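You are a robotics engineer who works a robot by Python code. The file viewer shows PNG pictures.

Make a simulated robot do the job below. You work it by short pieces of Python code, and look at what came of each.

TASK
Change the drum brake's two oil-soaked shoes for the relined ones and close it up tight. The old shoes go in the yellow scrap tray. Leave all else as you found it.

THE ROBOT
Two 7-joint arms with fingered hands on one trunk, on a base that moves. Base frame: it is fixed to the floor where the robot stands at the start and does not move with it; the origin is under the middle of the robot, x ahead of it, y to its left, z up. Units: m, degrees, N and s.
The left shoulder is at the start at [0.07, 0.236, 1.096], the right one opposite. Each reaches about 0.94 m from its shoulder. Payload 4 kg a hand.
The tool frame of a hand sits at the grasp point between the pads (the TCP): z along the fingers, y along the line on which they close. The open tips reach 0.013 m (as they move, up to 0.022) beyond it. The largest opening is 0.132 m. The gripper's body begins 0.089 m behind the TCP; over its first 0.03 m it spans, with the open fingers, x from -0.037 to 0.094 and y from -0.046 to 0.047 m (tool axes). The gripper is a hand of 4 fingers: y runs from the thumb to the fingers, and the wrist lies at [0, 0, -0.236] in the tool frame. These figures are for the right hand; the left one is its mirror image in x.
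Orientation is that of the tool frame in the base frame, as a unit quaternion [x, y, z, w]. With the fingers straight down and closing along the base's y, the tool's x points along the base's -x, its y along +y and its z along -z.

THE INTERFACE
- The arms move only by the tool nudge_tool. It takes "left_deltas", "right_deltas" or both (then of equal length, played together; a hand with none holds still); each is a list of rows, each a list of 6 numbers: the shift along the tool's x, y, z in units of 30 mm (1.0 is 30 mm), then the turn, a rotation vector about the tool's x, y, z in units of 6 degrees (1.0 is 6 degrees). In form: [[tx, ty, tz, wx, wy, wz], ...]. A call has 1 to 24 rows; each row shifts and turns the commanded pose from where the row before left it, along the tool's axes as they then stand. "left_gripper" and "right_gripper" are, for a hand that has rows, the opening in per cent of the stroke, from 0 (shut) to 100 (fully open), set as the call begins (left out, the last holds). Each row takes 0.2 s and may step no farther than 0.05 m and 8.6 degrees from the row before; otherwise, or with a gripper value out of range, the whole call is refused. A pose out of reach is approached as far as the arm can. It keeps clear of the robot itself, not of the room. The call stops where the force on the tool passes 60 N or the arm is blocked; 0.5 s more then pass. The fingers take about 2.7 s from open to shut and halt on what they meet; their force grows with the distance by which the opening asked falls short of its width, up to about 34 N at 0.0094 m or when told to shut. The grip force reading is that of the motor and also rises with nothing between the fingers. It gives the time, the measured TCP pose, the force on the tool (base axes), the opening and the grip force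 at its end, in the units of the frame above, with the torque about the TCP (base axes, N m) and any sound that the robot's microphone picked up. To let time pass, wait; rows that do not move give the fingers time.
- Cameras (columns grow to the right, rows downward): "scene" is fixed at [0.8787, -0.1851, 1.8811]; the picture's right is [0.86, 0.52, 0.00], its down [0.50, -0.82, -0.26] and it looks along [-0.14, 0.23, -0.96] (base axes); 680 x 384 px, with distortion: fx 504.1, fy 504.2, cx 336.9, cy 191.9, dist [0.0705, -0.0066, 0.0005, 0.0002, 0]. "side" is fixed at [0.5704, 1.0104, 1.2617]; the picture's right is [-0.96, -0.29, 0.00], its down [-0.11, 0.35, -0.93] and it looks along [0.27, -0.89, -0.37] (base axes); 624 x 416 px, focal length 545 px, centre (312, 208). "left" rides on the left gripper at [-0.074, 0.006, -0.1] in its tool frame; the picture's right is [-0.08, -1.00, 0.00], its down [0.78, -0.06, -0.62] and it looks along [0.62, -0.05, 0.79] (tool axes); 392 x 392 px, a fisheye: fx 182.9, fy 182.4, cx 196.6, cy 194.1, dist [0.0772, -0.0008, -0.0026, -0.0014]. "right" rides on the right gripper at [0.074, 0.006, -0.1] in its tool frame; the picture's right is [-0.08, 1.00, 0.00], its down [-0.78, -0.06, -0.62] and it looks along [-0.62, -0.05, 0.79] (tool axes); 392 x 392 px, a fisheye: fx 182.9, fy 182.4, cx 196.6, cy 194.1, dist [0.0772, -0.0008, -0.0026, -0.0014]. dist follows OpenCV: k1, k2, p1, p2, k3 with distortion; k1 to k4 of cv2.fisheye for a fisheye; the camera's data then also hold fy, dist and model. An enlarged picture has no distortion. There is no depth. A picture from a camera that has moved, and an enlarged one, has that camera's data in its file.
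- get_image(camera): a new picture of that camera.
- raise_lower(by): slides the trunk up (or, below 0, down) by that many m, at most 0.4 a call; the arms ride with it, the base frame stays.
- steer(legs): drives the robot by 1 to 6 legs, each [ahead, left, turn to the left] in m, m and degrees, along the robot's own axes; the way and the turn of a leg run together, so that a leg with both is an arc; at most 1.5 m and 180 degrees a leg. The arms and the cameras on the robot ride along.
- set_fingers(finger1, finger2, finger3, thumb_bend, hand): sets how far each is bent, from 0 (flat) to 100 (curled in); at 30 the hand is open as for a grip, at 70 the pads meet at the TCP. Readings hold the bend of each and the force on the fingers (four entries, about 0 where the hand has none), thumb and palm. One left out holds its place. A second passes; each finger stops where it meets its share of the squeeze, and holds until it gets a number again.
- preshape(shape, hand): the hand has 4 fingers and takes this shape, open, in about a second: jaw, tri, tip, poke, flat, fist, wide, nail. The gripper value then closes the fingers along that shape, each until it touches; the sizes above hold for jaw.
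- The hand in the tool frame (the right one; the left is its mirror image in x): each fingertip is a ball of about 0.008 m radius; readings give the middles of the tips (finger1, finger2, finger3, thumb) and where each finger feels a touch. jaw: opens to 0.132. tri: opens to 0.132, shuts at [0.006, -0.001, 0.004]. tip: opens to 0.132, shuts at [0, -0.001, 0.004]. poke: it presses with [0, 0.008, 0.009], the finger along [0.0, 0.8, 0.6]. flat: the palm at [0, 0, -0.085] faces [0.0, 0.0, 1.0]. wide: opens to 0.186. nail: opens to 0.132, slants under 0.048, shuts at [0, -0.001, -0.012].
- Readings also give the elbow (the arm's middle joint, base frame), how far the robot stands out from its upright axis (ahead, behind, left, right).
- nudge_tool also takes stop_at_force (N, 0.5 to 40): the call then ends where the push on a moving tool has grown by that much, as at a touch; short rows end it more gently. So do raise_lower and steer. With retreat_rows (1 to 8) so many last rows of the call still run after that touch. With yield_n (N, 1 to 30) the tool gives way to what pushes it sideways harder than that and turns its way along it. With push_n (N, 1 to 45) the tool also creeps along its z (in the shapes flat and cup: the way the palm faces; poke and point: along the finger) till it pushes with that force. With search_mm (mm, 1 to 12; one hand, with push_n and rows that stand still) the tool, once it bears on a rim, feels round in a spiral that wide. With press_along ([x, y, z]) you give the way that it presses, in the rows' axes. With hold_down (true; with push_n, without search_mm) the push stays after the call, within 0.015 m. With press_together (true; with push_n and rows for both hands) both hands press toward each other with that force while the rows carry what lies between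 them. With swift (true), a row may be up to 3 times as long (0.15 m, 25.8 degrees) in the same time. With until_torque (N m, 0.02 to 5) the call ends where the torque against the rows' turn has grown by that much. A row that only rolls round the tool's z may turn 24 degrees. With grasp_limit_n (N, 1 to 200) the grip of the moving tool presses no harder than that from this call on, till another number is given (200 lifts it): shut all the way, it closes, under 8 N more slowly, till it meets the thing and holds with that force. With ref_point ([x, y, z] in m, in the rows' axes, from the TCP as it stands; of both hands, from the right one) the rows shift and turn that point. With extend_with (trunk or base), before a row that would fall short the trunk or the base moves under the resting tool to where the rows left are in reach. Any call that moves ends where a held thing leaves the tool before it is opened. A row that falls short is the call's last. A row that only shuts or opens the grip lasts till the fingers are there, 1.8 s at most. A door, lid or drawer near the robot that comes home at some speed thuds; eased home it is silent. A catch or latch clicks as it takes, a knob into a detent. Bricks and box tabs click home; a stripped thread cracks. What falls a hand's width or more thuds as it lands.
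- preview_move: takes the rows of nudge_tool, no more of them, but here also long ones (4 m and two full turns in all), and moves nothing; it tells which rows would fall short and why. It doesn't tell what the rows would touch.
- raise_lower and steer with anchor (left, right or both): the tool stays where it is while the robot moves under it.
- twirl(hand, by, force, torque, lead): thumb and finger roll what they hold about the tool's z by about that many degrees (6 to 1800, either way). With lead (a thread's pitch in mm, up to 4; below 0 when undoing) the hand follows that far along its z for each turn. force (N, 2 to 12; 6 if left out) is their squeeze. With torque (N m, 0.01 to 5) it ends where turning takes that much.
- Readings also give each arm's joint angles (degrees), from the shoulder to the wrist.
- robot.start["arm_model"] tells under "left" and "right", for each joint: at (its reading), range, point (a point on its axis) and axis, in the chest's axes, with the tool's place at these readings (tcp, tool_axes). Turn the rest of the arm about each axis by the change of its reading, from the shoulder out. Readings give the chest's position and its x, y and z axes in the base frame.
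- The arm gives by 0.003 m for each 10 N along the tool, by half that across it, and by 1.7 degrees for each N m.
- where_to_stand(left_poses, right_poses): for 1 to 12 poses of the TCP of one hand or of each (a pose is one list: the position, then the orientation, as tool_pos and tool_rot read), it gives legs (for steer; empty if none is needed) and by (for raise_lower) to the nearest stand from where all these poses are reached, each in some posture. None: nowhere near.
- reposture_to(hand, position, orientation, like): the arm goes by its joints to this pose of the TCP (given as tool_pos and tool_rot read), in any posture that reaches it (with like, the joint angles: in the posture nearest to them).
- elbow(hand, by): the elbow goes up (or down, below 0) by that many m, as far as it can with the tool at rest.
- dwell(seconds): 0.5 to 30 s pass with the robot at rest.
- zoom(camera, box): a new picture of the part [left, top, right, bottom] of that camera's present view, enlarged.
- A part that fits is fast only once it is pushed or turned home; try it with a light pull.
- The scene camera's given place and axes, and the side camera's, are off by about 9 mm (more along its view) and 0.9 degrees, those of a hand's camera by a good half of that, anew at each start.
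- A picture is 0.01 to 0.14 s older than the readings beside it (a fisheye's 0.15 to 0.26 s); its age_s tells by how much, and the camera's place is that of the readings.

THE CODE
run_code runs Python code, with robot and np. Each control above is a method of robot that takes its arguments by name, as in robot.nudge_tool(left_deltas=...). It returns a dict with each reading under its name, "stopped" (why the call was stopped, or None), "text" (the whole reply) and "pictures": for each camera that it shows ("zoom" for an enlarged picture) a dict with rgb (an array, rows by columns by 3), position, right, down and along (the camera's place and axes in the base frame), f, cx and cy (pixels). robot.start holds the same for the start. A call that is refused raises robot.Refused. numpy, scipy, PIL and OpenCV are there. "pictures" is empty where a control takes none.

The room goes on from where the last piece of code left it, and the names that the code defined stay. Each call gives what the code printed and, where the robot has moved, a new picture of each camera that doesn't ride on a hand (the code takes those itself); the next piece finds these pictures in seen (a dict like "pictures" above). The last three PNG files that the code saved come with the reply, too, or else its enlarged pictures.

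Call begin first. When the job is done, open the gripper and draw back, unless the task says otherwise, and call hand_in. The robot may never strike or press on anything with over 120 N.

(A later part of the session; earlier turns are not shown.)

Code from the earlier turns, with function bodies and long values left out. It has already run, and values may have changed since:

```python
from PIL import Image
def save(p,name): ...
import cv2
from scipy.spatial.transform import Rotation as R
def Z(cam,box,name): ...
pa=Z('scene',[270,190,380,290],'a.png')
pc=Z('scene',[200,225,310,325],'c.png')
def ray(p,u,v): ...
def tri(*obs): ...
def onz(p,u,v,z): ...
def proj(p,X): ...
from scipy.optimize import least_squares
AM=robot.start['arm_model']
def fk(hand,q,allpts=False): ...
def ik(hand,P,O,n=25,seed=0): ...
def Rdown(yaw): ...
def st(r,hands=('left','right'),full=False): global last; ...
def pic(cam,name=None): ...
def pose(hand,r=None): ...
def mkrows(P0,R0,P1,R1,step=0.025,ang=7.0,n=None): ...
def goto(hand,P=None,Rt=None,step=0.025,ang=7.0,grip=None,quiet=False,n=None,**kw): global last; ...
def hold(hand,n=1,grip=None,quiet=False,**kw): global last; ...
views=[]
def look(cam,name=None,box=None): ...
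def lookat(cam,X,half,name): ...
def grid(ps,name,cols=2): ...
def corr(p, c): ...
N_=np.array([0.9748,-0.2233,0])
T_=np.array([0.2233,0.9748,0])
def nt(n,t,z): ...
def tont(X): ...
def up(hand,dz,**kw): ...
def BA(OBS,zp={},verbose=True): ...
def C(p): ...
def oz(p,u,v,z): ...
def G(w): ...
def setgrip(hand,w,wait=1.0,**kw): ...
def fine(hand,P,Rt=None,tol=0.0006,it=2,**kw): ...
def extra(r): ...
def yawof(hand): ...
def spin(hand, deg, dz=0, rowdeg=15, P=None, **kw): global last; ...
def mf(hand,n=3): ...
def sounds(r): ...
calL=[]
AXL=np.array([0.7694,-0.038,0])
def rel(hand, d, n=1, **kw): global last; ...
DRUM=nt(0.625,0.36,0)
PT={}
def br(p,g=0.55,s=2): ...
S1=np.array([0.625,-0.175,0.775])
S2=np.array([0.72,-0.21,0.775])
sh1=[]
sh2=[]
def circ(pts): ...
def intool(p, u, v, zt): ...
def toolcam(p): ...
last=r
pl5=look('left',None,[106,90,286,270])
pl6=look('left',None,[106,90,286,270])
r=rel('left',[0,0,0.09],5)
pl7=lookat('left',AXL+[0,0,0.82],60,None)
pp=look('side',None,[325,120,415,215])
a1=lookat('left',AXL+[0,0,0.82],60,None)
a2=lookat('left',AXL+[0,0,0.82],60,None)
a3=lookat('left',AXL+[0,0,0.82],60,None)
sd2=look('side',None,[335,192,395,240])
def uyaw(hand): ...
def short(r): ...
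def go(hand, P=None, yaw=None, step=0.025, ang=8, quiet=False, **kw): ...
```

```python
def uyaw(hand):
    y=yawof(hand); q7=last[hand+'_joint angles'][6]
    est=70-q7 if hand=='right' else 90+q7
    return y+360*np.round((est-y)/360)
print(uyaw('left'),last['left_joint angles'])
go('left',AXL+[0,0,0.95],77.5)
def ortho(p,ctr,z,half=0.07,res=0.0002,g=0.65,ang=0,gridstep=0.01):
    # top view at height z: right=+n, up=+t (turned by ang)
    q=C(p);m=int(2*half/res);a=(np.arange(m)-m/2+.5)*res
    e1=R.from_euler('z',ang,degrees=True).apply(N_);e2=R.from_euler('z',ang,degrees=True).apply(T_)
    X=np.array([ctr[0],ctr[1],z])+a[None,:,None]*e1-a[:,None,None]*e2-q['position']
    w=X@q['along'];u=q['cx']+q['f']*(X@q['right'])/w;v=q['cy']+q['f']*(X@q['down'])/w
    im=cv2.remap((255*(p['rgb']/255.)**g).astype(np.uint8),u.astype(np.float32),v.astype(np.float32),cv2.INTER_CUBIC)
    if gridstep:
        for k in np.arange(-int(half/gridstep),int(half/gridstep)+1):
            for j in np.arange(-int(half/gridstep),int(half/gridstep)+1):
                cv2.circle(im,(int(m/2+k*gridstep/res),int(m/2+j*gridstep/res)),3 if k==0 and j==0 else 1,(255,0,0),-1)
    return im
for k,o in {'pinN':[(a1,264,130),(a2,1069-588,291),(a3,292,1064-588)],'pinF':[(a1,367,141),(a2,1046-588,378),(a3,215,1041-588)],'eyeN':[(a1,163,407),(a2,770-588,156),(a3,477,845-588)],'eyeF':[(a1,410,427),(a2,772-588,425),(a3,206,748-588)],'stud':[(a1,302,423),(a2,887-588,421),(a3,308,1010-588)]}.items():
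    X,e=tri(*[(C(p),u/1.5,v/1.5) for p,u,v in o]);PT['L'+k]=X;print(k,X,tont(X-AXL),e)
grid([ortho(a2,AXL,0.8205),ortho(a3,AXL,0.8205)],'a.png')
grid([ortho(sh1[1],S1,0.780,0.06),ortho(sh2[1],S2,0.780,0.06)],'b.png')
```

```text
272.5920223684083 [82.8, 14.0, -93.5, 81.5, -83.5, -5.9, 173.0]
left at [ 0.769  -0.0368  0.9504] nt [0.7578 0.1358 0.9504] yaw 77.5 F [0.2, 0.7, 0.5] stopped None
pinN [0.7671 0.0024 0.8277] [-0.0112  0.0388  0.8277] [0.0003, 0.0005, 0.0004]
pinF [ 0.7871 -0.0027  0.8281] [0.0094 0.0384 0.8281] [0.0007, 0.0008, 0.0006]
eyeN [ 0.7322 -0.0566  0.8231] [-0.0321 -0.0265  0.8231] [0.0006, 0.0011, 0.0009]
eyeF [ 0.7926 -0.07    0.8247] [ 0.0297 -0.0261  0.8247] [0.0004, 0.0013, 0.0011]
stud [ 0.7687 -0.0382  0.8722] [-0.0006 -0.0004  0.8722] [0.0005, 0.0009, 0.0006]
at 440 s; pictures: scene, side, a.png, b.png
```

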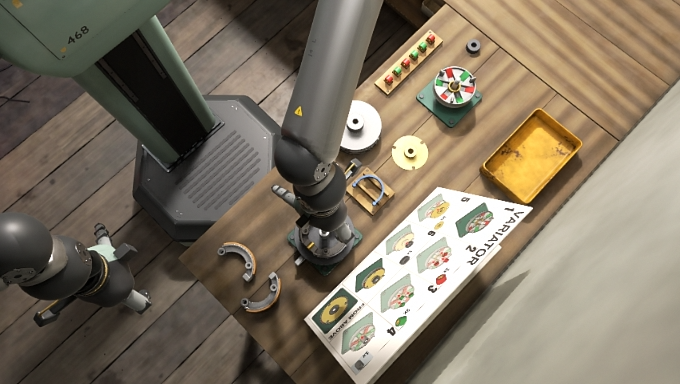

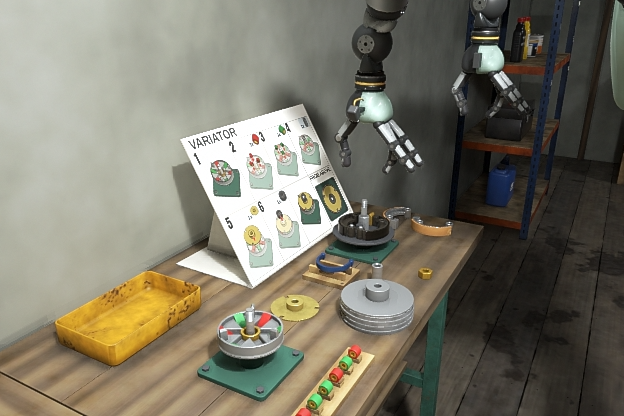

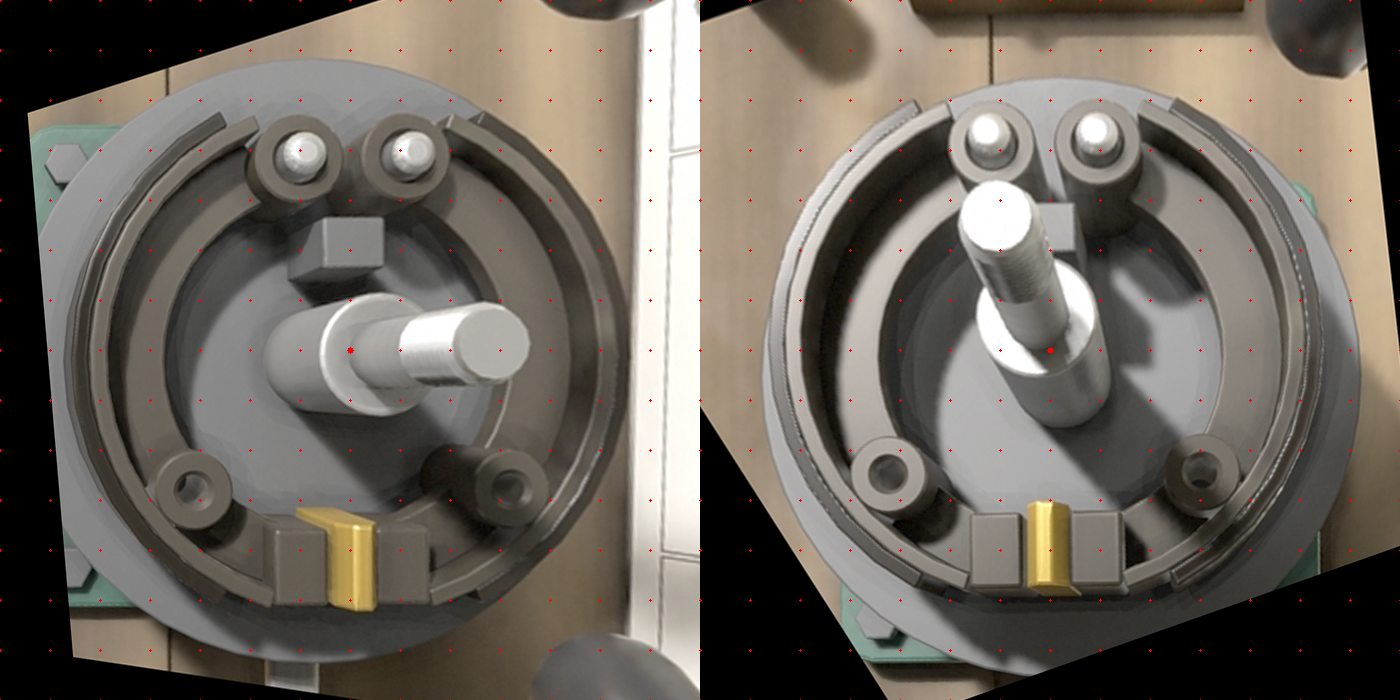

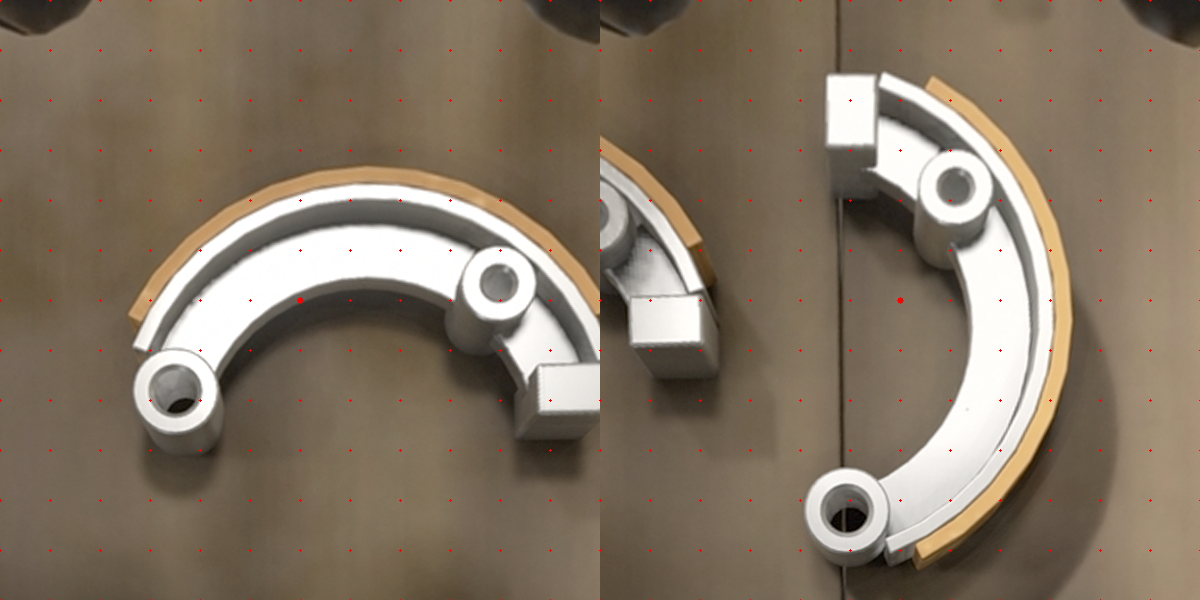

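```python
print('lever end',[tont(tri((C(calL[2]),42,v1),(C(calL[1]),353,v2))[0]-AXL) for v1,v2 in ((158,205),(182,183))])
AXL=np.array([0.7689,-0.0383,0])
setgrip('left',0.106)
PN=AXL-0.021*N_+0.0*T_
go('left',PN+[0,0,0.90],167.5)
fine('left',PN+[0,0,0.85],167.5)
r=goto('left',PN+[0,0,0.824],167.5,step=0.002,stop_at_force=2)
print(last['left_fingertips'])
pg=look('left',None,[86,90,306,310]);Image.fromarray(br(pg,0.7)).save('a.png')
sd1=look('side',None,[325,180,415,260]);Image.fromarray(br(sd1,0.7,1.3)).save('b.png')
Image.fromarray(ortho(pg,AXL,0.824)).save('c.png')
```

```text
lever end [array([-0.0055, -0.0906,  0.7845]), array([ 0.0066, -0.0896,  0.7847])]
gap 0.1034 grip 0.0 ff [0.0, 0.0, 0.0, 0.1, 0.0, 0.0] tips [[-0.023, 0.1028, -0.0119], [-0.0007, 0.0606, 0.0053], [0.0234, 0.1018, -0.0123], [-0.0003, -0.0632, 0.0037]] F [-0.6, 0.4, 0.8] M [0.0, -0.03, 0.0]
left at [ 0.7476 -0.0338  0.9012] nt [0.7363 0.134  0.9012] yaw 167.4 F [0.2, -0.1, 0.8] stopped None
t 445.8 stopped: None
  left pos [0.7471, -0.0339, 0.8512] yaw 167.4 z [-0.    -0.002 -1.   ] F [-0.5, -0.3, -0.3] M [-0.05, -0.02, 0.05] gap 0.1035 grip 0.0
   left joints allow a turn about the tool's z of [260.0, -100.0]
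t 449.1 stopped: None
  left pos [0.7492, -0.0358, 0.8235] yaw 167.4 z [-0.    -0.002 -1.   ] F [-0.4, 0.3, -0.1] M [0.01, -0.01, -0.01] gap 0.1035 grip 0.0
   left joints allow a turn about the tool's z of [260.0, -100.0]
[[-0.023, 0.1028, -0.0119], [-0.0007, 0.0606, 0.0053], [0.0234, 0.1018, -0.0123], [-0.0003, -0.0632, 0.0037]]
at 449 s; pictures: scene, side, a.png, b.png, c.png
```

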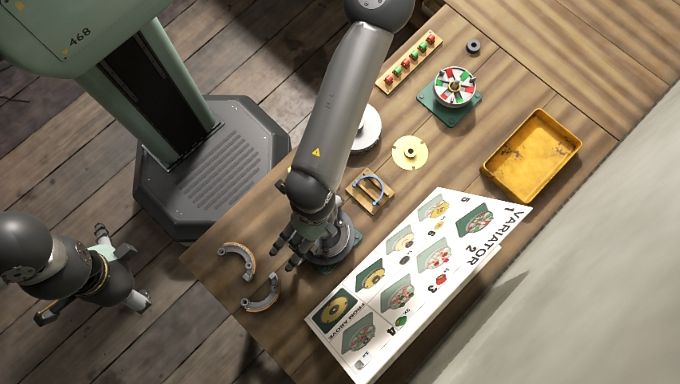

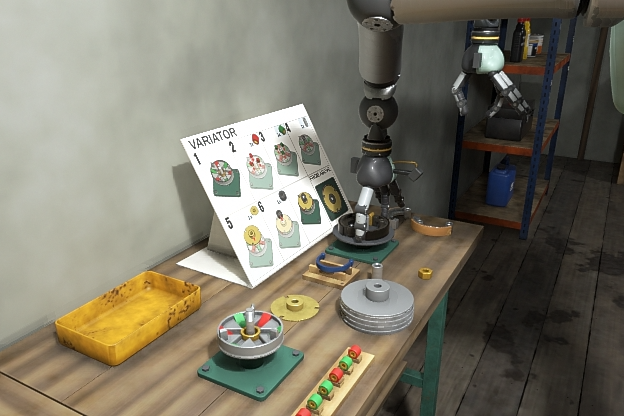

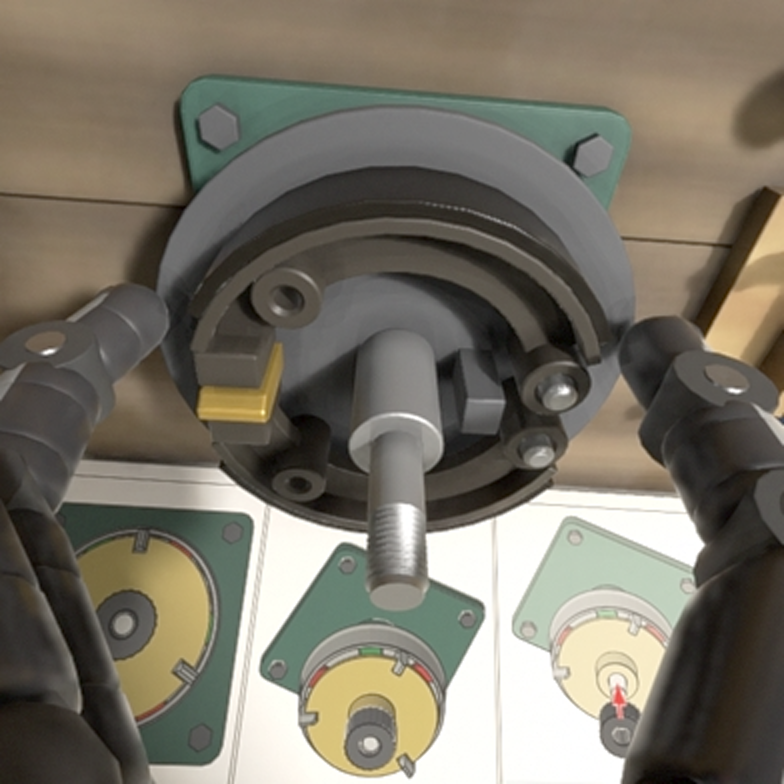

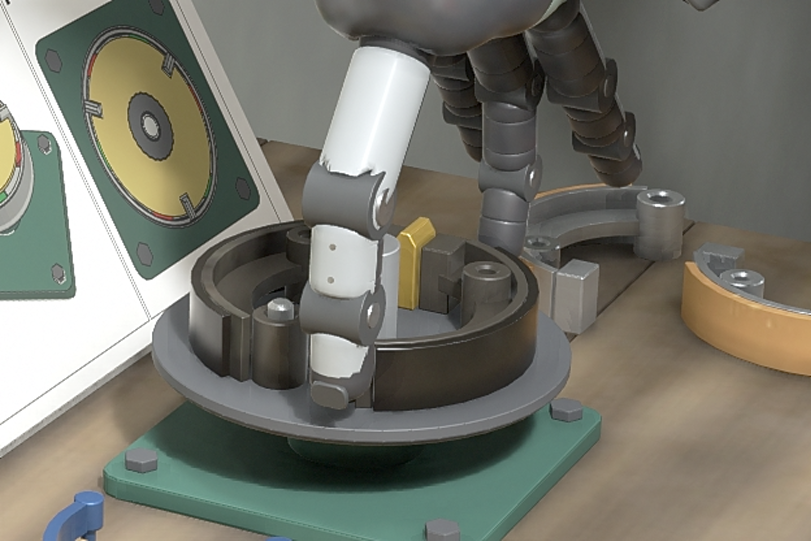

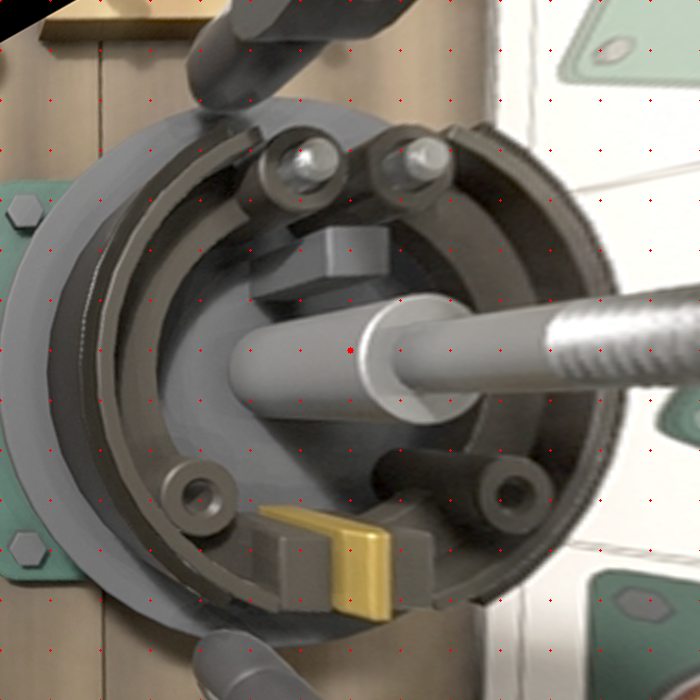

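```python
setgrip('left',0.0,grasp_limit_n=15)
print(last.get('left_touch'),mf('left'),pose('left')[0])
OLDN=pose('left')
pg=look('left',None,[86,90,306,310]);Image.fromarray(br(pg,0.7)).save('a.png')
ims=[]
for i in range(4):
    r=rel('left',[0,0,0.004],4,stop_at_force=5)
    print(pose('left')[0],r['stopped'],mf('left'),last.get('left_touch'),sounds(r))
    ims.append(br(look('side',None,[330,185,405,245]),0.7,1))
    if r['stopped']: break
grid(ims,'b.png')
pg=look('left',None,[86,90,306,310]);Image.fromarray(br(pg,0.7)).save('c.png')
```

```text
gap 0.0953 grip 15.0 ff [0.0, 15.0, 0.0, 0.0, 14.0, 0.1] tips [[-0.0232, 0.079, 0.0033], [0.0004, 0.0515, 0.0057], [0.0234, 0.084, 0.0014], [0.0002, -0.0553, 0.0038]] F [-0.4, -0.8, -0.2] M [-0.05, 0.0, -0.01]
[None, [-0.0001, 0.0466, 0.0045], None, [-0.0002, -0.0489, 0.0039]] [-0.4  -0.58 -0.07] [ 0.7479 -0.0359  0.8255]
[ 0.7483 -0.0353  0.8283] None [-0.19 -0.26 -0.73] [None, [-0.0002, 0.046, 0.0052], None, [0.0, -0.0493, 0.0042]] []
[ 0.7491 -0.0362  0.8338] None [-0.64 -0.67 -0.21] [None, [-0.0003, 0.0453, 0.005], None, [-0.0004, -0.0489, 0.0039]] []
[ 0.7495 -0.0346  0.8349] None [-2.59 -1.09 -1.76] [None, [0.0002, 0.0458, 0.0051], None, [0.0015, -0.049, 0.0046]] []
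[ 0.7475 -0.0349  0.8404] None [-0.76 -1.47 -1.16] [None, [0.0, 0.0461, 0.0045], None, [0.0012, -0.0485, 0.0045]] []
at 460 s; pictures: scene, side, a.png, b.png, c.png
```

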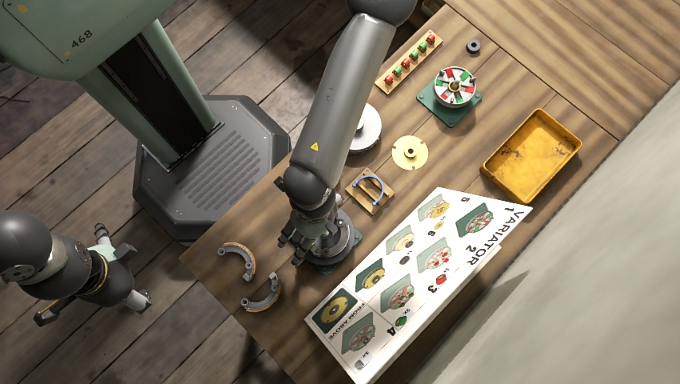

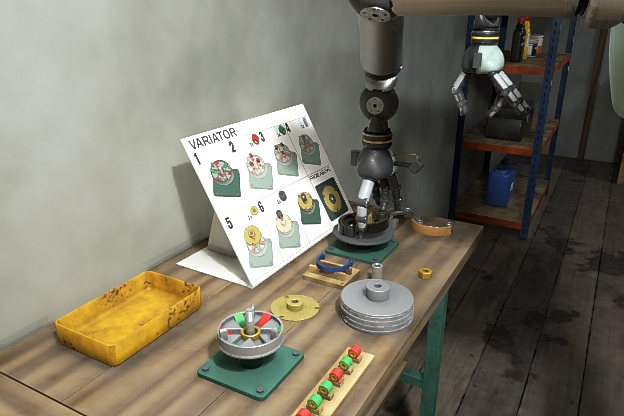

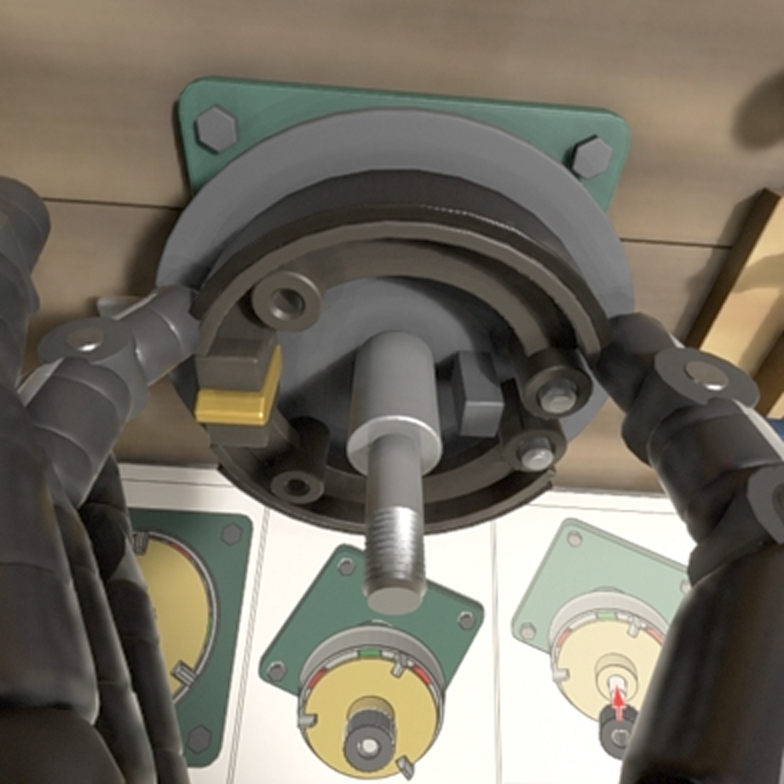

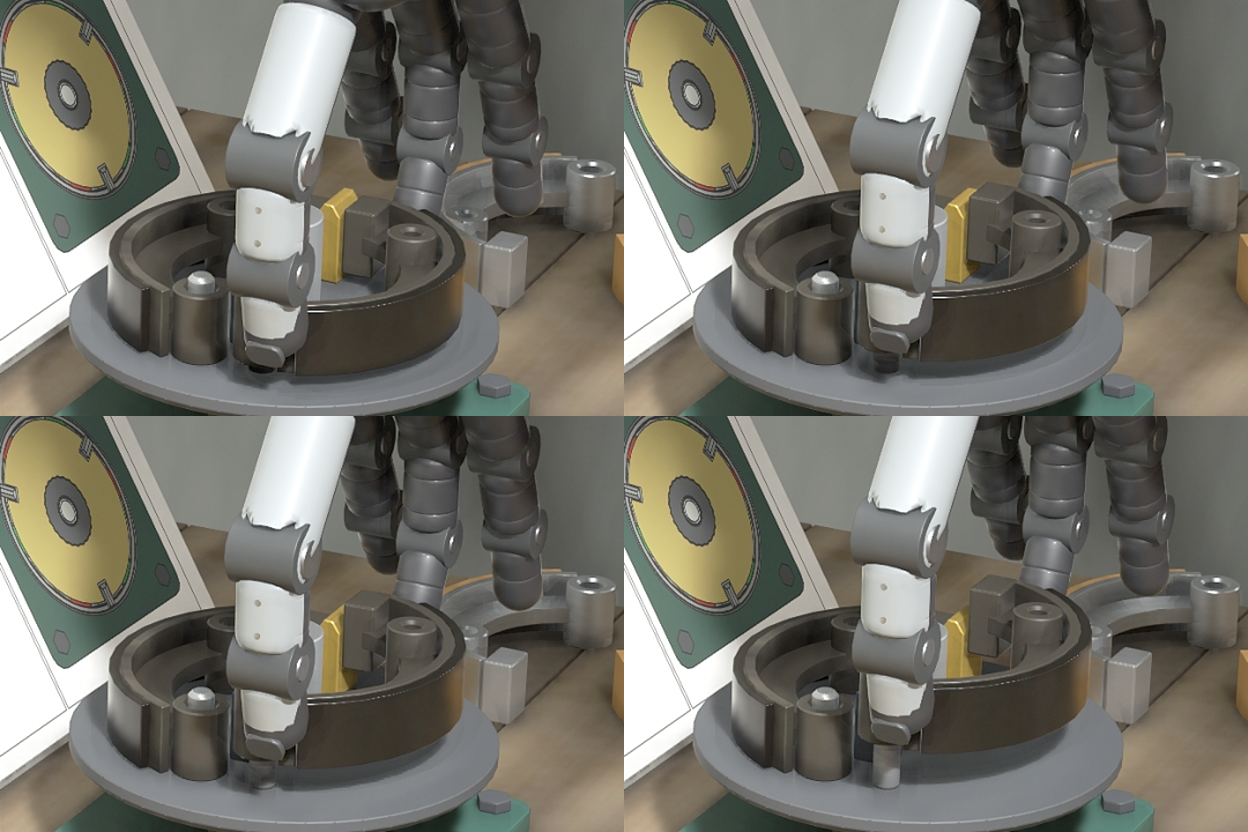

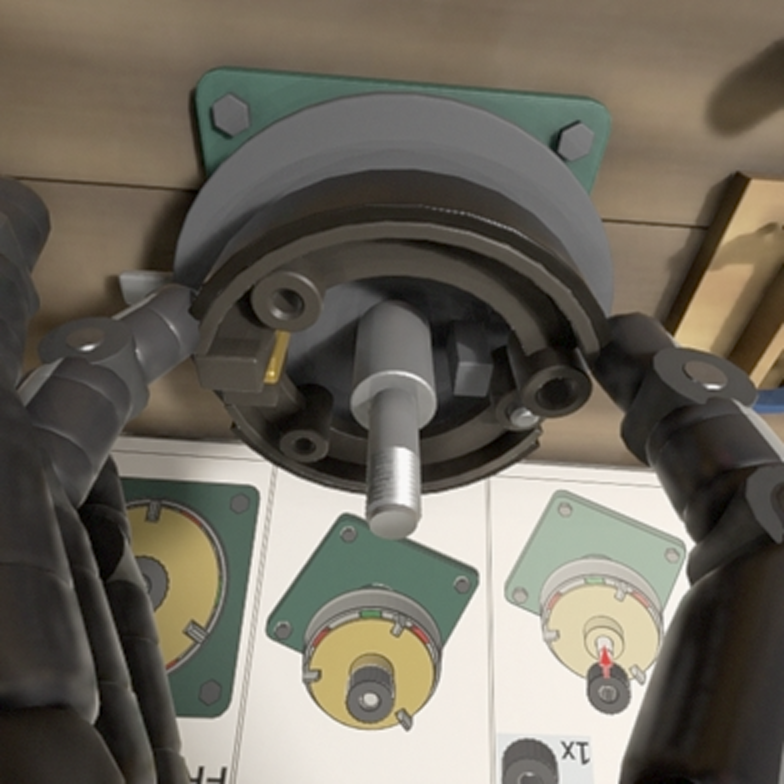

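```python
r=rel('left',[0,0,0.016],12,stop_at_force=4);print(pose('left')[0],r['stopped'],mf('left'))
if not r['stopped']:
    r=rel('left',[0,0,0.09],10,stop_at_force=3);print(pose('left')[0],r['stopped'],mf('left'))
    go('left',nt(0.74,0.56,0.96),167.5,step=0.02)
    ptr=look('left','a.png')
    for P in (nt(0.90,0.58,0.80),nt(0.93,0.58,0.80),nt(0.93,0.66,0.80)):
        P0,R0=pose('left')
        rows=mkrows(P0,R0,P+[0,0,0.12],R0,n=1)+mkrows(P+[0,0,0.12],R0,P,R0,n=1)
        print(robot.preview_move(left_deltas=rows)['text'])
    look('scene','b.png',[460,90,600,215]);
```

```text
[ 0.749  -0.0347  0.8566] None [-0.4  -0.13 -0.44]
[ 0.7504 -0.034   0.9457] None [ 0.2   0.15 -0.78]
left at [0.8431 0.3788 0.9594] nt [0.7373 0.5575 0.9594] yaw 167.9 F [0.3, 0.6, -1.5] stopped None
left hand would fall short: row 2 (row 2: joint 3 at its end (1 is at the shoulder); short by 0.05 m and 0.0 degrees; another posture of the arm reaches the last pose; with extend_with the robot looks for a place from which the rows are in reach)
left fingertips at the last pose, as now bent (base frame): [[0.967, 0.293, 0.799], [0.996, 0.317, 0.797], [1.011, 0.278, 0.801], [1.018, 0.419, 0.798]]
left hand would fall short: row 1, 2 (row 1: joint 3 at its end (1 is at the shoulder); short by 0.025 m and 0.0 degrees; the last pose is in reach with the trunk moved by -0.1 m; with extend_with the robot looks for a place from which the rows are in reach)
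left fingertips at the last pose, as now bent (base frame): [[0.996, 0.286, 0.799], [1.025, 0.31, 0.797], [1.04, 0.271, 0.801], [1.047, 0.413, 0.798]]
left hand would fall short: row 1, 2 (row 1: joint 3 at its end (1 is at the shoulder); short by 0.057 m and 0.0 degrees; no clear posture reaches the last pose from here; it does with the base 0.1 m ahead and 0.0 to the left and the trunk moved by -0.15; with extend_with the robot looks for a place from which the rows are in reach)
left fingertips at the last pose, as now bent (base frame): [[1.014, 0.364, 0.799], [1.043, 0.388, 0.797], [1.058, 0.349, 0.801], [1.065, 0.49, 0.798]]
at 474 s; pictures: scene, side, a.png, b.png
```

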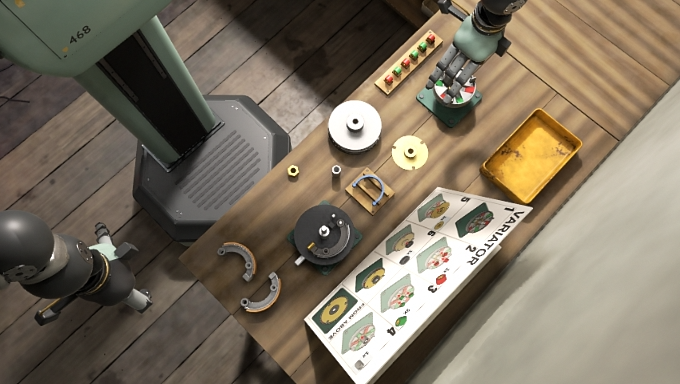

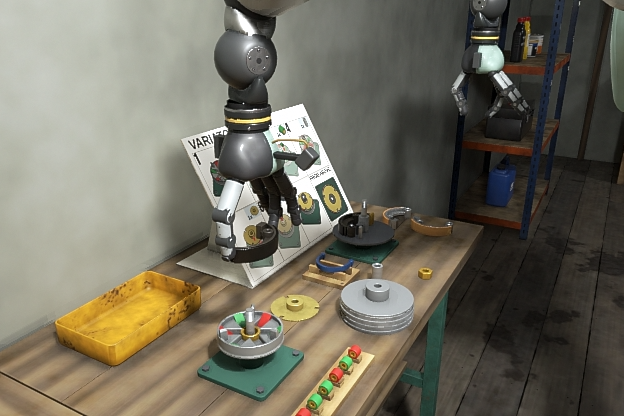

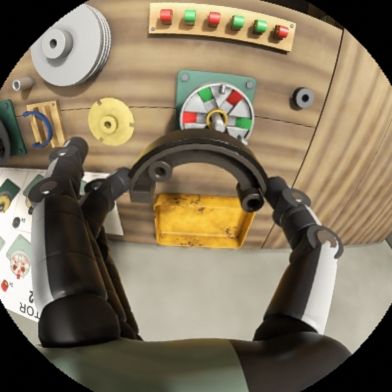

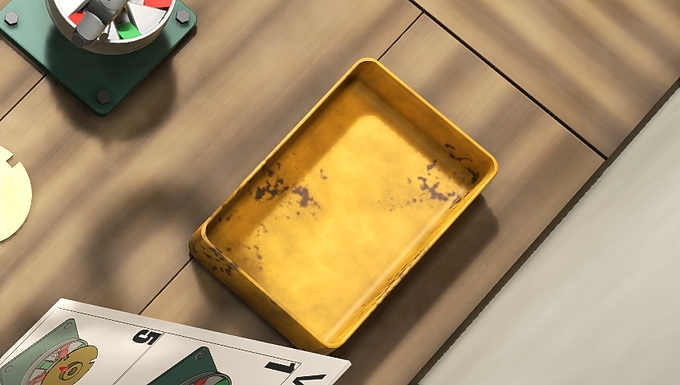

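```python
zt=views[-1]
Sc=seen['scene']
known=[(pa,336,146,[0.769,-0.039,0.874]),(pc,210,100,[0.5972,-0.1875,0.782]),(pc,300,296,[0.7013,-0.2487,0.782]),(pa,524,83,[0.8315,0.067,0.771]),(pa,213,181,[0.7073,-0.0784,0.771]),(pa,463,178,[0.831,0.001,0.771]),(Sc,336.5,170,[0.7117,0.1025,0.795]),(Sc,355,124,list(DRUM+0.006*T_+[0,0,0.82]))]
def fitcam(known):
    f=lambda c: np.r_[np.concatenate([(proj(corr(p,c),np.array(X))-[u,v])/p['f']*1.1/0.001 for p,u,v,X in known]),c[:3]/0.009,c[3:]/np.radians(.9)]
    s=least_squares(f,np.zeros(6),x_scale=0.001);print(s.x,np.round(s.fun,1));return s.x
CS=fitcam(known)
for (u,v),(u2,v2) in (((500,165),(244,250)),((335,352),(156,245)),((198,232),(152,194))):
    X,e=tri((corr(zt,CS),u,v),(C(ptr),u2,v2));print(tont(X),e)
for u,v in ((365,55),(500,165),(335,352),(198,232)): print(tont(onz(corr(zt,CS),u,v,0.80)))
q=list(Rdown(167).as_quat())
print(robot.where_to_stand(left_poses=[list(nt(0.90,0.62,0.79))+q,list(nt(0.97,0.62,0.79))+q,list(nt(0.97,0.62,0.90))+q])['text'])
```

```text
[-0.0046  0.0165 -0.0185  0.0006  0.0114 -0.0195] [-0.4  0.4  1.4  1.1  0.7 -1.3 -1.2  2.5 -0.9  0.4 -0.   1.1 -0.5  0.4
  0.8 -4.3 -0.5  1.8 -2.1  0.   0.7 -1.2]
[1.0233 0.6984 0.8089] [0.0009, 0.0009]
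[1.0246 0.4929 0.81  ] [0.0063, 0.0063]
[0.8909 0.4947 0.794 ] [0.0121, 0.0121]
[0.8956 0.7025 0.8   ]
[1.0243 0.7052 0.8   ]
[1.0287 0.5038 0.8   ]
[0.8984 0.5025 0.8   ]
legs: [[0.15, 0.15, 0.0]]
by: -0.1
at 474 s; pictures: scene, side
```

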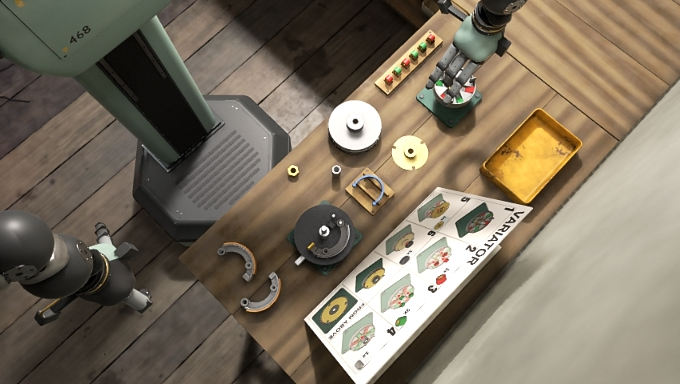

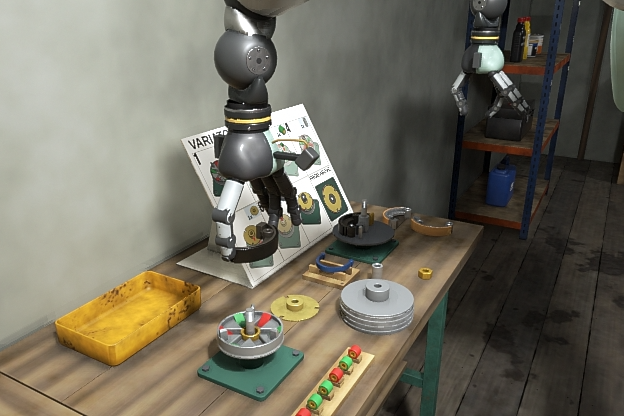

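```python
def ik1(hand,P,O,q0):
    rg=np.array(AM[hand]['range']);mid=rg.mean(1);hw=(rg[:,1]-rg[:,0])/2
    def f(q):
        p,o=fk(hand,q)
        return np.r_[(p-P)*100,R.from_matrix(O.T@o).as_rotvec()*30,0.1*((q-mid)/hw)**3]
    s=least_squares(f,np.clip(q0,rg[:,0]+.1,rg[:,1]-.1),bounds=(rg[:,0],rg[:,1]),max_nfev=100)
    return s.x,np.linalg.norm(s.fun[:3])/100
ch=tont(np.array(last['chest position']));print(ch,last['left_joint angles'],last['robot x, y, heading'])
for a,l,dz in ((0.05,0.2,0),(0.08,0.2,0),(0.12,0.2,0),(0.05,0.2,-0.1),(0.08,0.2,-0.1),(0.08,0.12,-0.05)):
    print(a,l,dz)
    for P in ((0.98,0.61,0.785),(0.98,0.61,0.88)):
        q,e=ik1('left',np.array(P)-ch-[a,l,dz],Rdown(180).as_matrix(),np.array(last['left_joint angles']));print('   ',q.round(),round(e,4))
look('side','a.png',[330,250,624,416]);
```

```text
[0.2273 0.1004 1.294 ] [114.3, 62.0, -128.9, 92.2, -72.2, 10.5, 28.7] [0.2424, 0.048, -12.9]
0.05 0.2 0
    [  76.    7. -147.   17.  -46.   46.   38.] 0.0061
    [  88.   11. -138.   29.  -60.   40.   29.] 0.0
0.08 0.2 0
    [  78.   13. -128.   27.  -58.   29.   26.] 0.0
    [  90.   22. -121.   45.  -67.   21.   27.] 0.0
0.12 0.2 0
    [  78.   27. -109.   48.  -64.    7.   25.] 0.0
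    [  92.   31. -118.   63.  -67.   14.   34.] 0.0
0.05 0.2 -0.1
    [  89.   12. -138.   29.  -61.   40.   29.] 0.0
    [ 100.   15. -137.   38.  -68.   40.   27.] 0.0
0.08 0.2 -0.1
    [  91.   22. -121.   45.  -68.   21.   27.] 0.0
    [ 104.   23. -129.   54.  -70.   29.   32.] 0.0
0.08 0.12 -0.05
    [  83.   21. -129.   28.  -61.   32.   19.] 0.0
    [  95.   27. -127.   42.  -69.   28.   19.] 0.0
at 474 s; pictures: a.png
```

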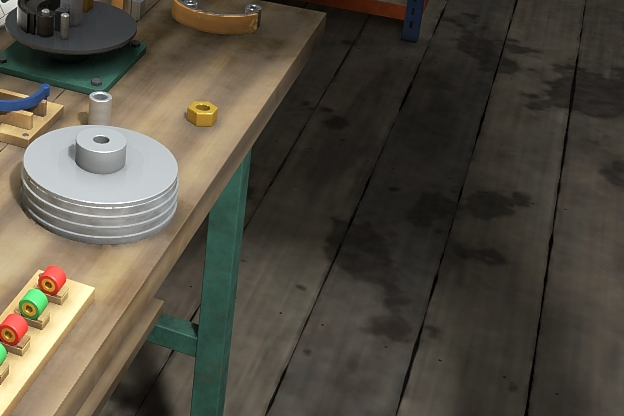

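```python
p=views[-1]
for nm,(u,v) in dict(shelf=(163,302),leg=(228,330),corner=(325,13)).items():
    o,d=ray(p,u,v)
    for t in (-0.05,-0.11):
        s=(t-o@T_)/(d@T_);print(nm,tont(o+s*d))
HOME=list(last['robot x, y, heading'])
r=robot.steer(legs=[[0.08,0.18,0]]);st(r);print(r['robot x, y, heading'],sounds(r))
go('left',nt(0.94,0.61,0.92),167.2,step=0.02)
ptr=look('left','a.png')
look('side','b.png',[30,200,250,380]);
```

```text
shelf [ 0.7069 -0.05    0.3533]
shelf [ 0.7263 -0.11    0.3064]
leg [ 0.6227 -0.05    0.3439]
leg [ 0.6378 -0.11    0.2965]
corner [ 0.5552 -0.05    0.7788]
corner [ 0.5668 -0.11    0.7539]
t 476.1 stopped: None
  left pos [0.9634, 0.535, 0.9591] yaw 167.7 z [-0.    -0.004 -1.   ] F [-0.4, 0.6, -0.9] M [0.01, -0.01, 0.0] gap 0.0938 grip 15.1
  right pos [0.6824, -0.1484, 1.0211] yaw 76.7 z [-0.006 -0.002 -1.   ] F [-0.1, 0.4, 0.2] M [0.01, -0.04, -0.01] gap 0.0398 grip 0.1
   left_touch [None, [0.0002, 0.0466, 0.0047], None, [0.0012, -0.049, 0.0042]]
[0.3619, 0.2053, -13.3] []
left at [1.0519 0.3834 0.9177] nt [0.9398 0.6086 0.9177] yaw 167.1 F [-0.4, -0.6, -0.7] stopped None
at 479 s; pictures: scene, side, a.png, b.png
```

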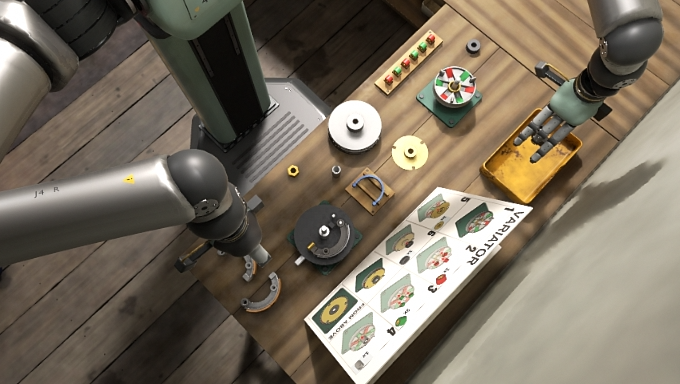

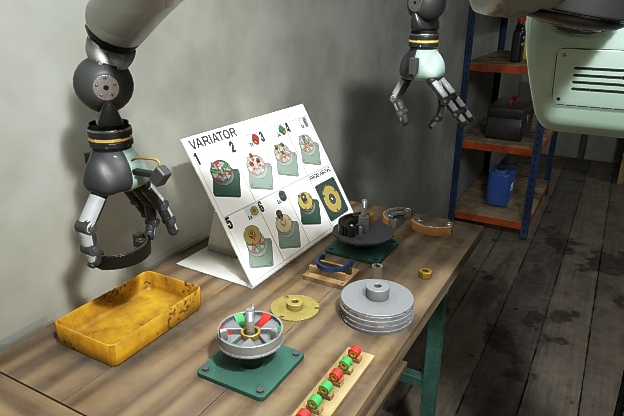

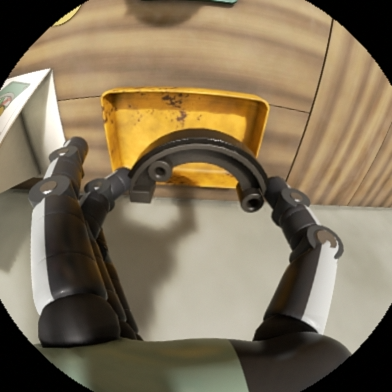

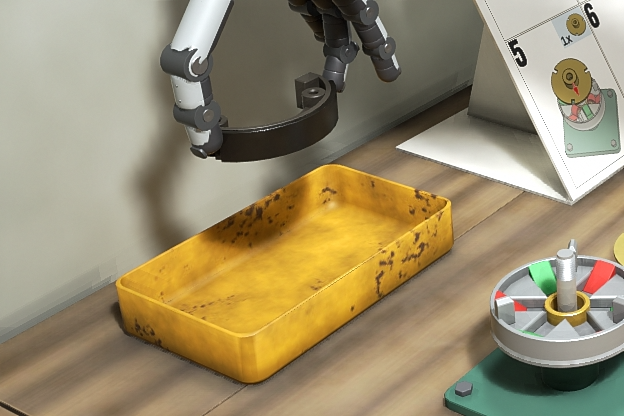

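```python
print([tont(oz(ptr,u,v,0.803)) for u,v in ((102,91),(269,101),(185,89))])
go('left',nt(0.945,0.612,0.83),167.2,step=0.012)
ptr=look('left','a.png')
print([tont(oz(ptr,u,v,0.803)) for u,v in ((102,91),)], last['left_fingertips'])
r=go('left',nt(0.945,0.612,0.795),167.2,step=0.003,stop_at_force=1.8)
if not r['stopped']:
    r=go('left',nt(0.945,0.612,0.772),167.2,step=0.001,stop_at_force=1.8)
print(last['left_finger forces'],mf('left'))
look('side','b.png',[30,230,230,380]);look('scene','c.png',[460,90,600,215]);
```

```text
[array([0.895 , 0.4959, 0.803 ]), array([0.8952, 0.6889, 0.803 ]), array([0.8932, 0.5922, 0.803 ])]
left at [1.0578 0.386  0.8308] nt [0.9449 0.6125 0.8308] yaw 167.0 F [-0.4, 0.6, -0.6] stopped None
[array([0.8893, 0.5421, 0.803 ])] [[-0.0232, 0.079, 0.0033], [0.0004, 0.0505, 0.0051], [0.0238, 0.0868, 0.0002], [0.0002, -0.0553, 0.0038]]
left at [1.0574 0.3865 0.7967] nt [0.9444 0.6129 0.7967] yaw 167.0 F [0.4, 0.3, -0.8] stopped None
left at [1.0565 0.3862 0.7862] nt [0.9436 0.6124 0.7862] yaw 167.0 F [-0.8, -0.4, 0.2] stopped stopped in row 12 (left hand): the force on the tool changed by as much as was asked; the commanded pose now lies on the row's line, as far along as the tool got
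[0.0, 16.4, 0.0, 0.0, 16.1, 0.0] [-0.19  0.13  0.68]
at 488 s; pictures: scene, side, a.png, b.png, c.png
```

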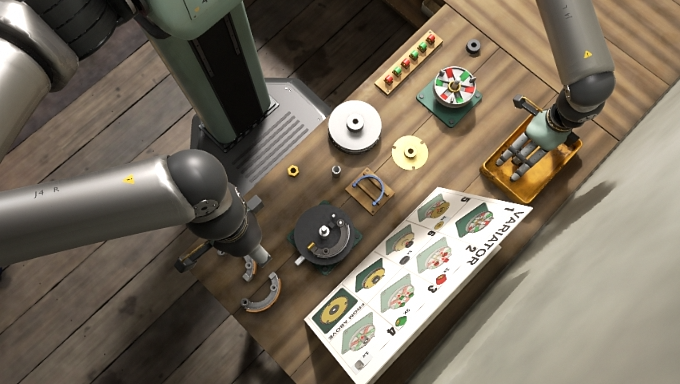

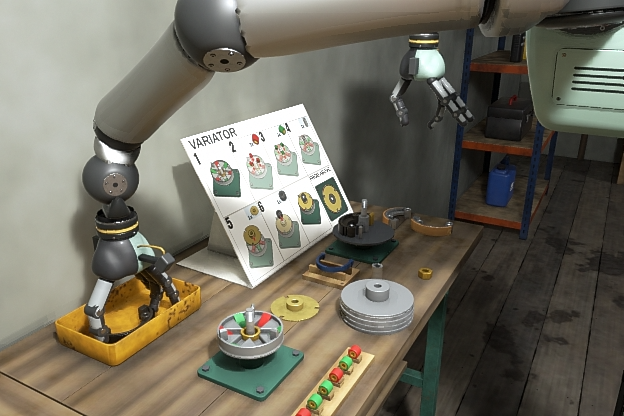

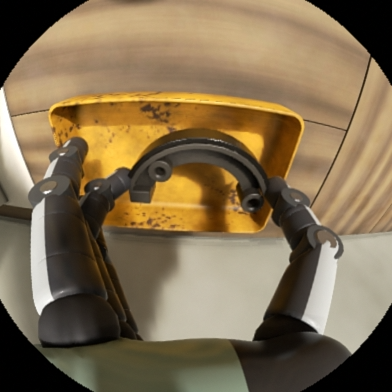

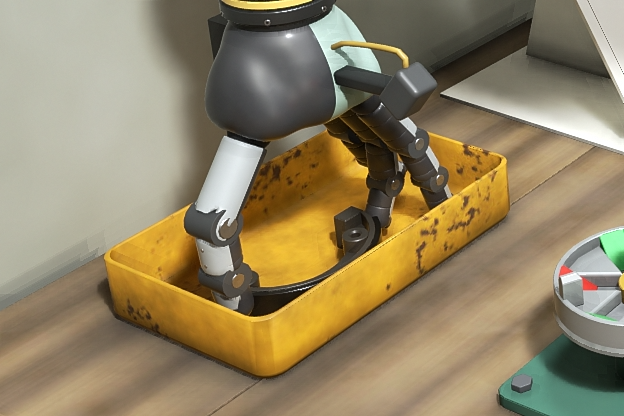

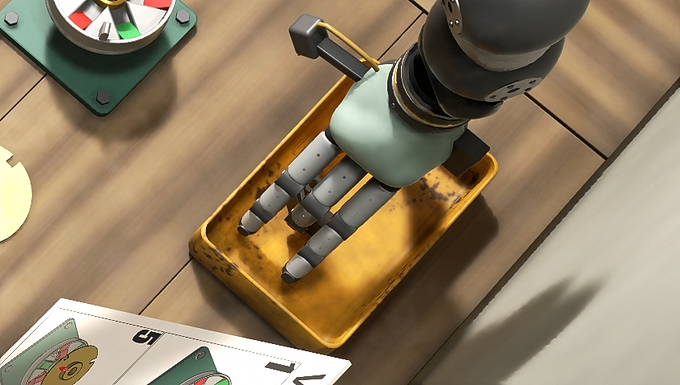

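```python
b=last['left_bend'];print(b)
r=robot.set_fingers(finger2=b[1]-5,thumb_bend=b[3]-5,hand='left');st(r,('left',),True)
r=rel('left',[0,0,0.05],10,stop_at_force=2.5);print(r['stopped'],sounds(r))
go('left',nt(0.945,0.612,0.95),167.2)
look('scene','c.png',[460,90,600,215]);
st(robot.preshape(shape='tip',hand='left'),('left',))
setgrip('left',0.108)
go('left',nt(0.76,0.56,0.98),167.2)
r=robot.steer(legs=[[0.0,-0.18,0]]);st(r);print(r['robot x, y, heading'],sounds(r))
```

```text
[25.0, 45.0, 16.0, 40.0]
t 488.9 stopped: None
  left pos [1.0572, 0.3853, 0.786] yaw 167.0 z [ 0. -0. -1.] F [-0.7, -1.2, 0.7] M [0.03, -0.02, -0.02] gap 0.1301 grip 0.8
     q [83.7, 27.1, -125.2, 51.9, -55.2, 17.4, 32.3] ff [0.0, 0.0, 0.0, 0.1, 1.4, 0.0] tips [[-0.0236, 0.0772, 0.0034], [-0.0002, 0.0577, 0.0057], [0.0238, 0.0868, 0.0002], [0.0, -0.0649, 0.0038]] bend [26.0, 40.0, 16.0, 35.0]
   left_mean force [-0.13, -0.08, 0.39]
   left_touch [None, None, None, [-0.0007, -0.0769, -0.0137]]
   right_mean force [0.14, -0.29, -0.05]
None []
left at [1.057  0.3839 0.953 ] nt [0.9446 0.6103 0.953 ] yaw 167.4 F [0.3, 0.3, -0.1] stopped None
t 493.6 stopped: None
  left pos [1.0574, 0.3842, 0.9526] yaw 167.4 z [-0.002 -0.002 -1.   ] F [-0.5, 0.1, -0.7] M [-0.01, -0.02, 0.02] gap 0.1319 grip 0.0
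gap 0.1061 grip 0.2 ff [0.1, 0.1, 0.0, 0.0, 0.0, 0.0] tips [[-0.0234, 0.1035, -0.0132], [0.0001, 0.0617, 0.0055], [0.0228, 0.1028, -0.0121], [0.0009, -0.063, 0.0036]] F [-0.7, 0.3, -0.3] M [-0.01, -0.03, -0.02]
left at [0.8663 0.3795 0.9772] nt [0.7597 0.5634 0.9772] yaw 167.5 F [0.8, 0.6, 0.2] stopped None
t 499.8 stopped: None
  left pos [0.8252, 0.1997, 0.9781] yaw 166.7 z [ 0.005  0.005 -1.   ] F [-0.1, 0.0, -0.5] M [-0.02, -0.01, -0.04] gap 0.1061 grip 0.0
  right pos [0.6399, -0.3273, 1.0206] yaw 76.5 z [-0.006  0.001 -1.   ] F [0.5, -0.4, 0.0] M [0.04, -0.03, 0.0] gap 0.0398 grip 0.0
[0.3157, 0.0277, -13.3] []
at 500 s; pictures: scene, side, c.png
```

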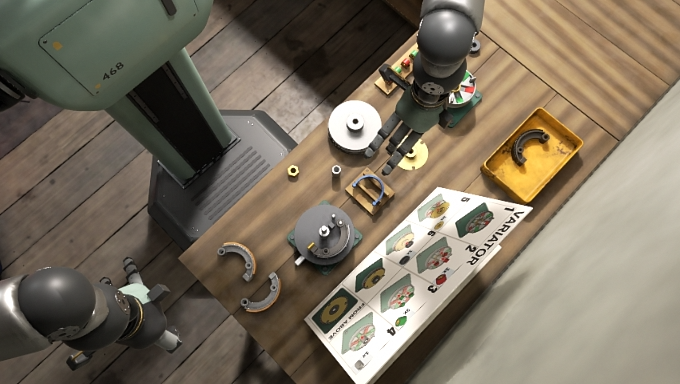

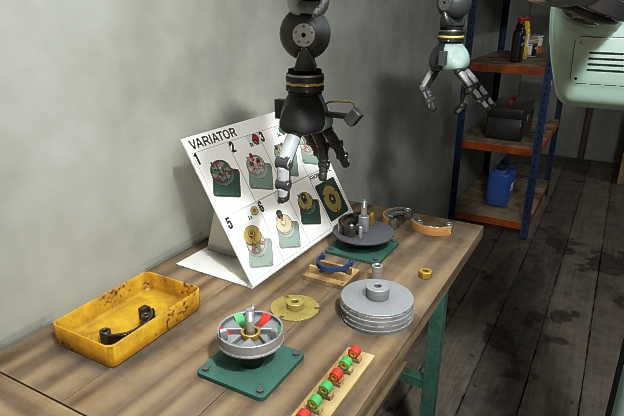

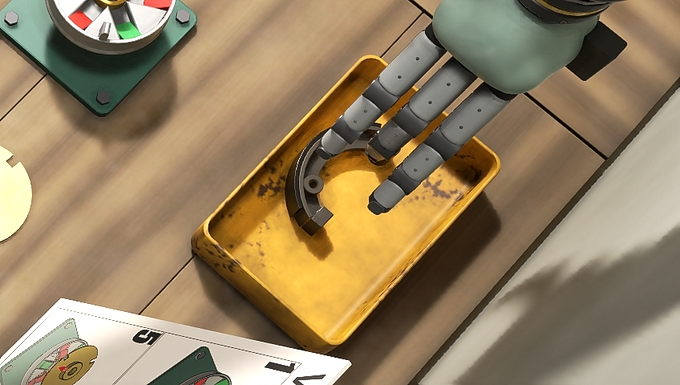

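```python
PF=AXL+0.021*N_-0.001*T_
go('left',PF+[0,0,0.97],167.3)
fine('left',PF+[0,0,0.87],167.3)
pg0=look('left',None,[106,70,286,250])
Image.fromarray(ortho(pg0,AXL,0.824)).save('c.png')
r=goto('left',PF+[0,0,0.8245],167.3,step=0.003,stop_at_force=2)
pg=look('left',None,[86,90,306,310]);Image.fromarray(br(pg,0.7)).save('a.png')
sd1=look('side',None,[325,180,415,260]);Image.fromarray(br(sd1,0.7,1.3)).save('b.png')
```

```text
left at [ 0.7892 -0.0449  0.9683] nt [0.7793 0.1325 0.9683] yaw 167.3 F [-0.1, -0.9, 0.2] stopped None
t 504.4 stopped: None
  left pos [0.7896, -0.0416, 0.869] yaw 167.4 z [ 0.002  0.002 -1.   ] F [-0.4, 0.1, -0.5] M [0.01, -0.02, -0.01] gap 0.1061 grip 0.1
   left joints allow a turn about the tool's z of [270.0, -90.0]
t 507.8 stopped: None
  left pos [0.789, -0.0444, 0.8239] yaw 167.4 z [ 0. -0. -1.] F [-0.2, 0.5, -0.5] M [-0.02, 0.02, -0.02] gap 0.1061 grip 0.1
   left joints allow a turn about the tool's z of [270.0, -100.0]
at 508 s; pictures: scene, side, c.png, a.png, b.png
```

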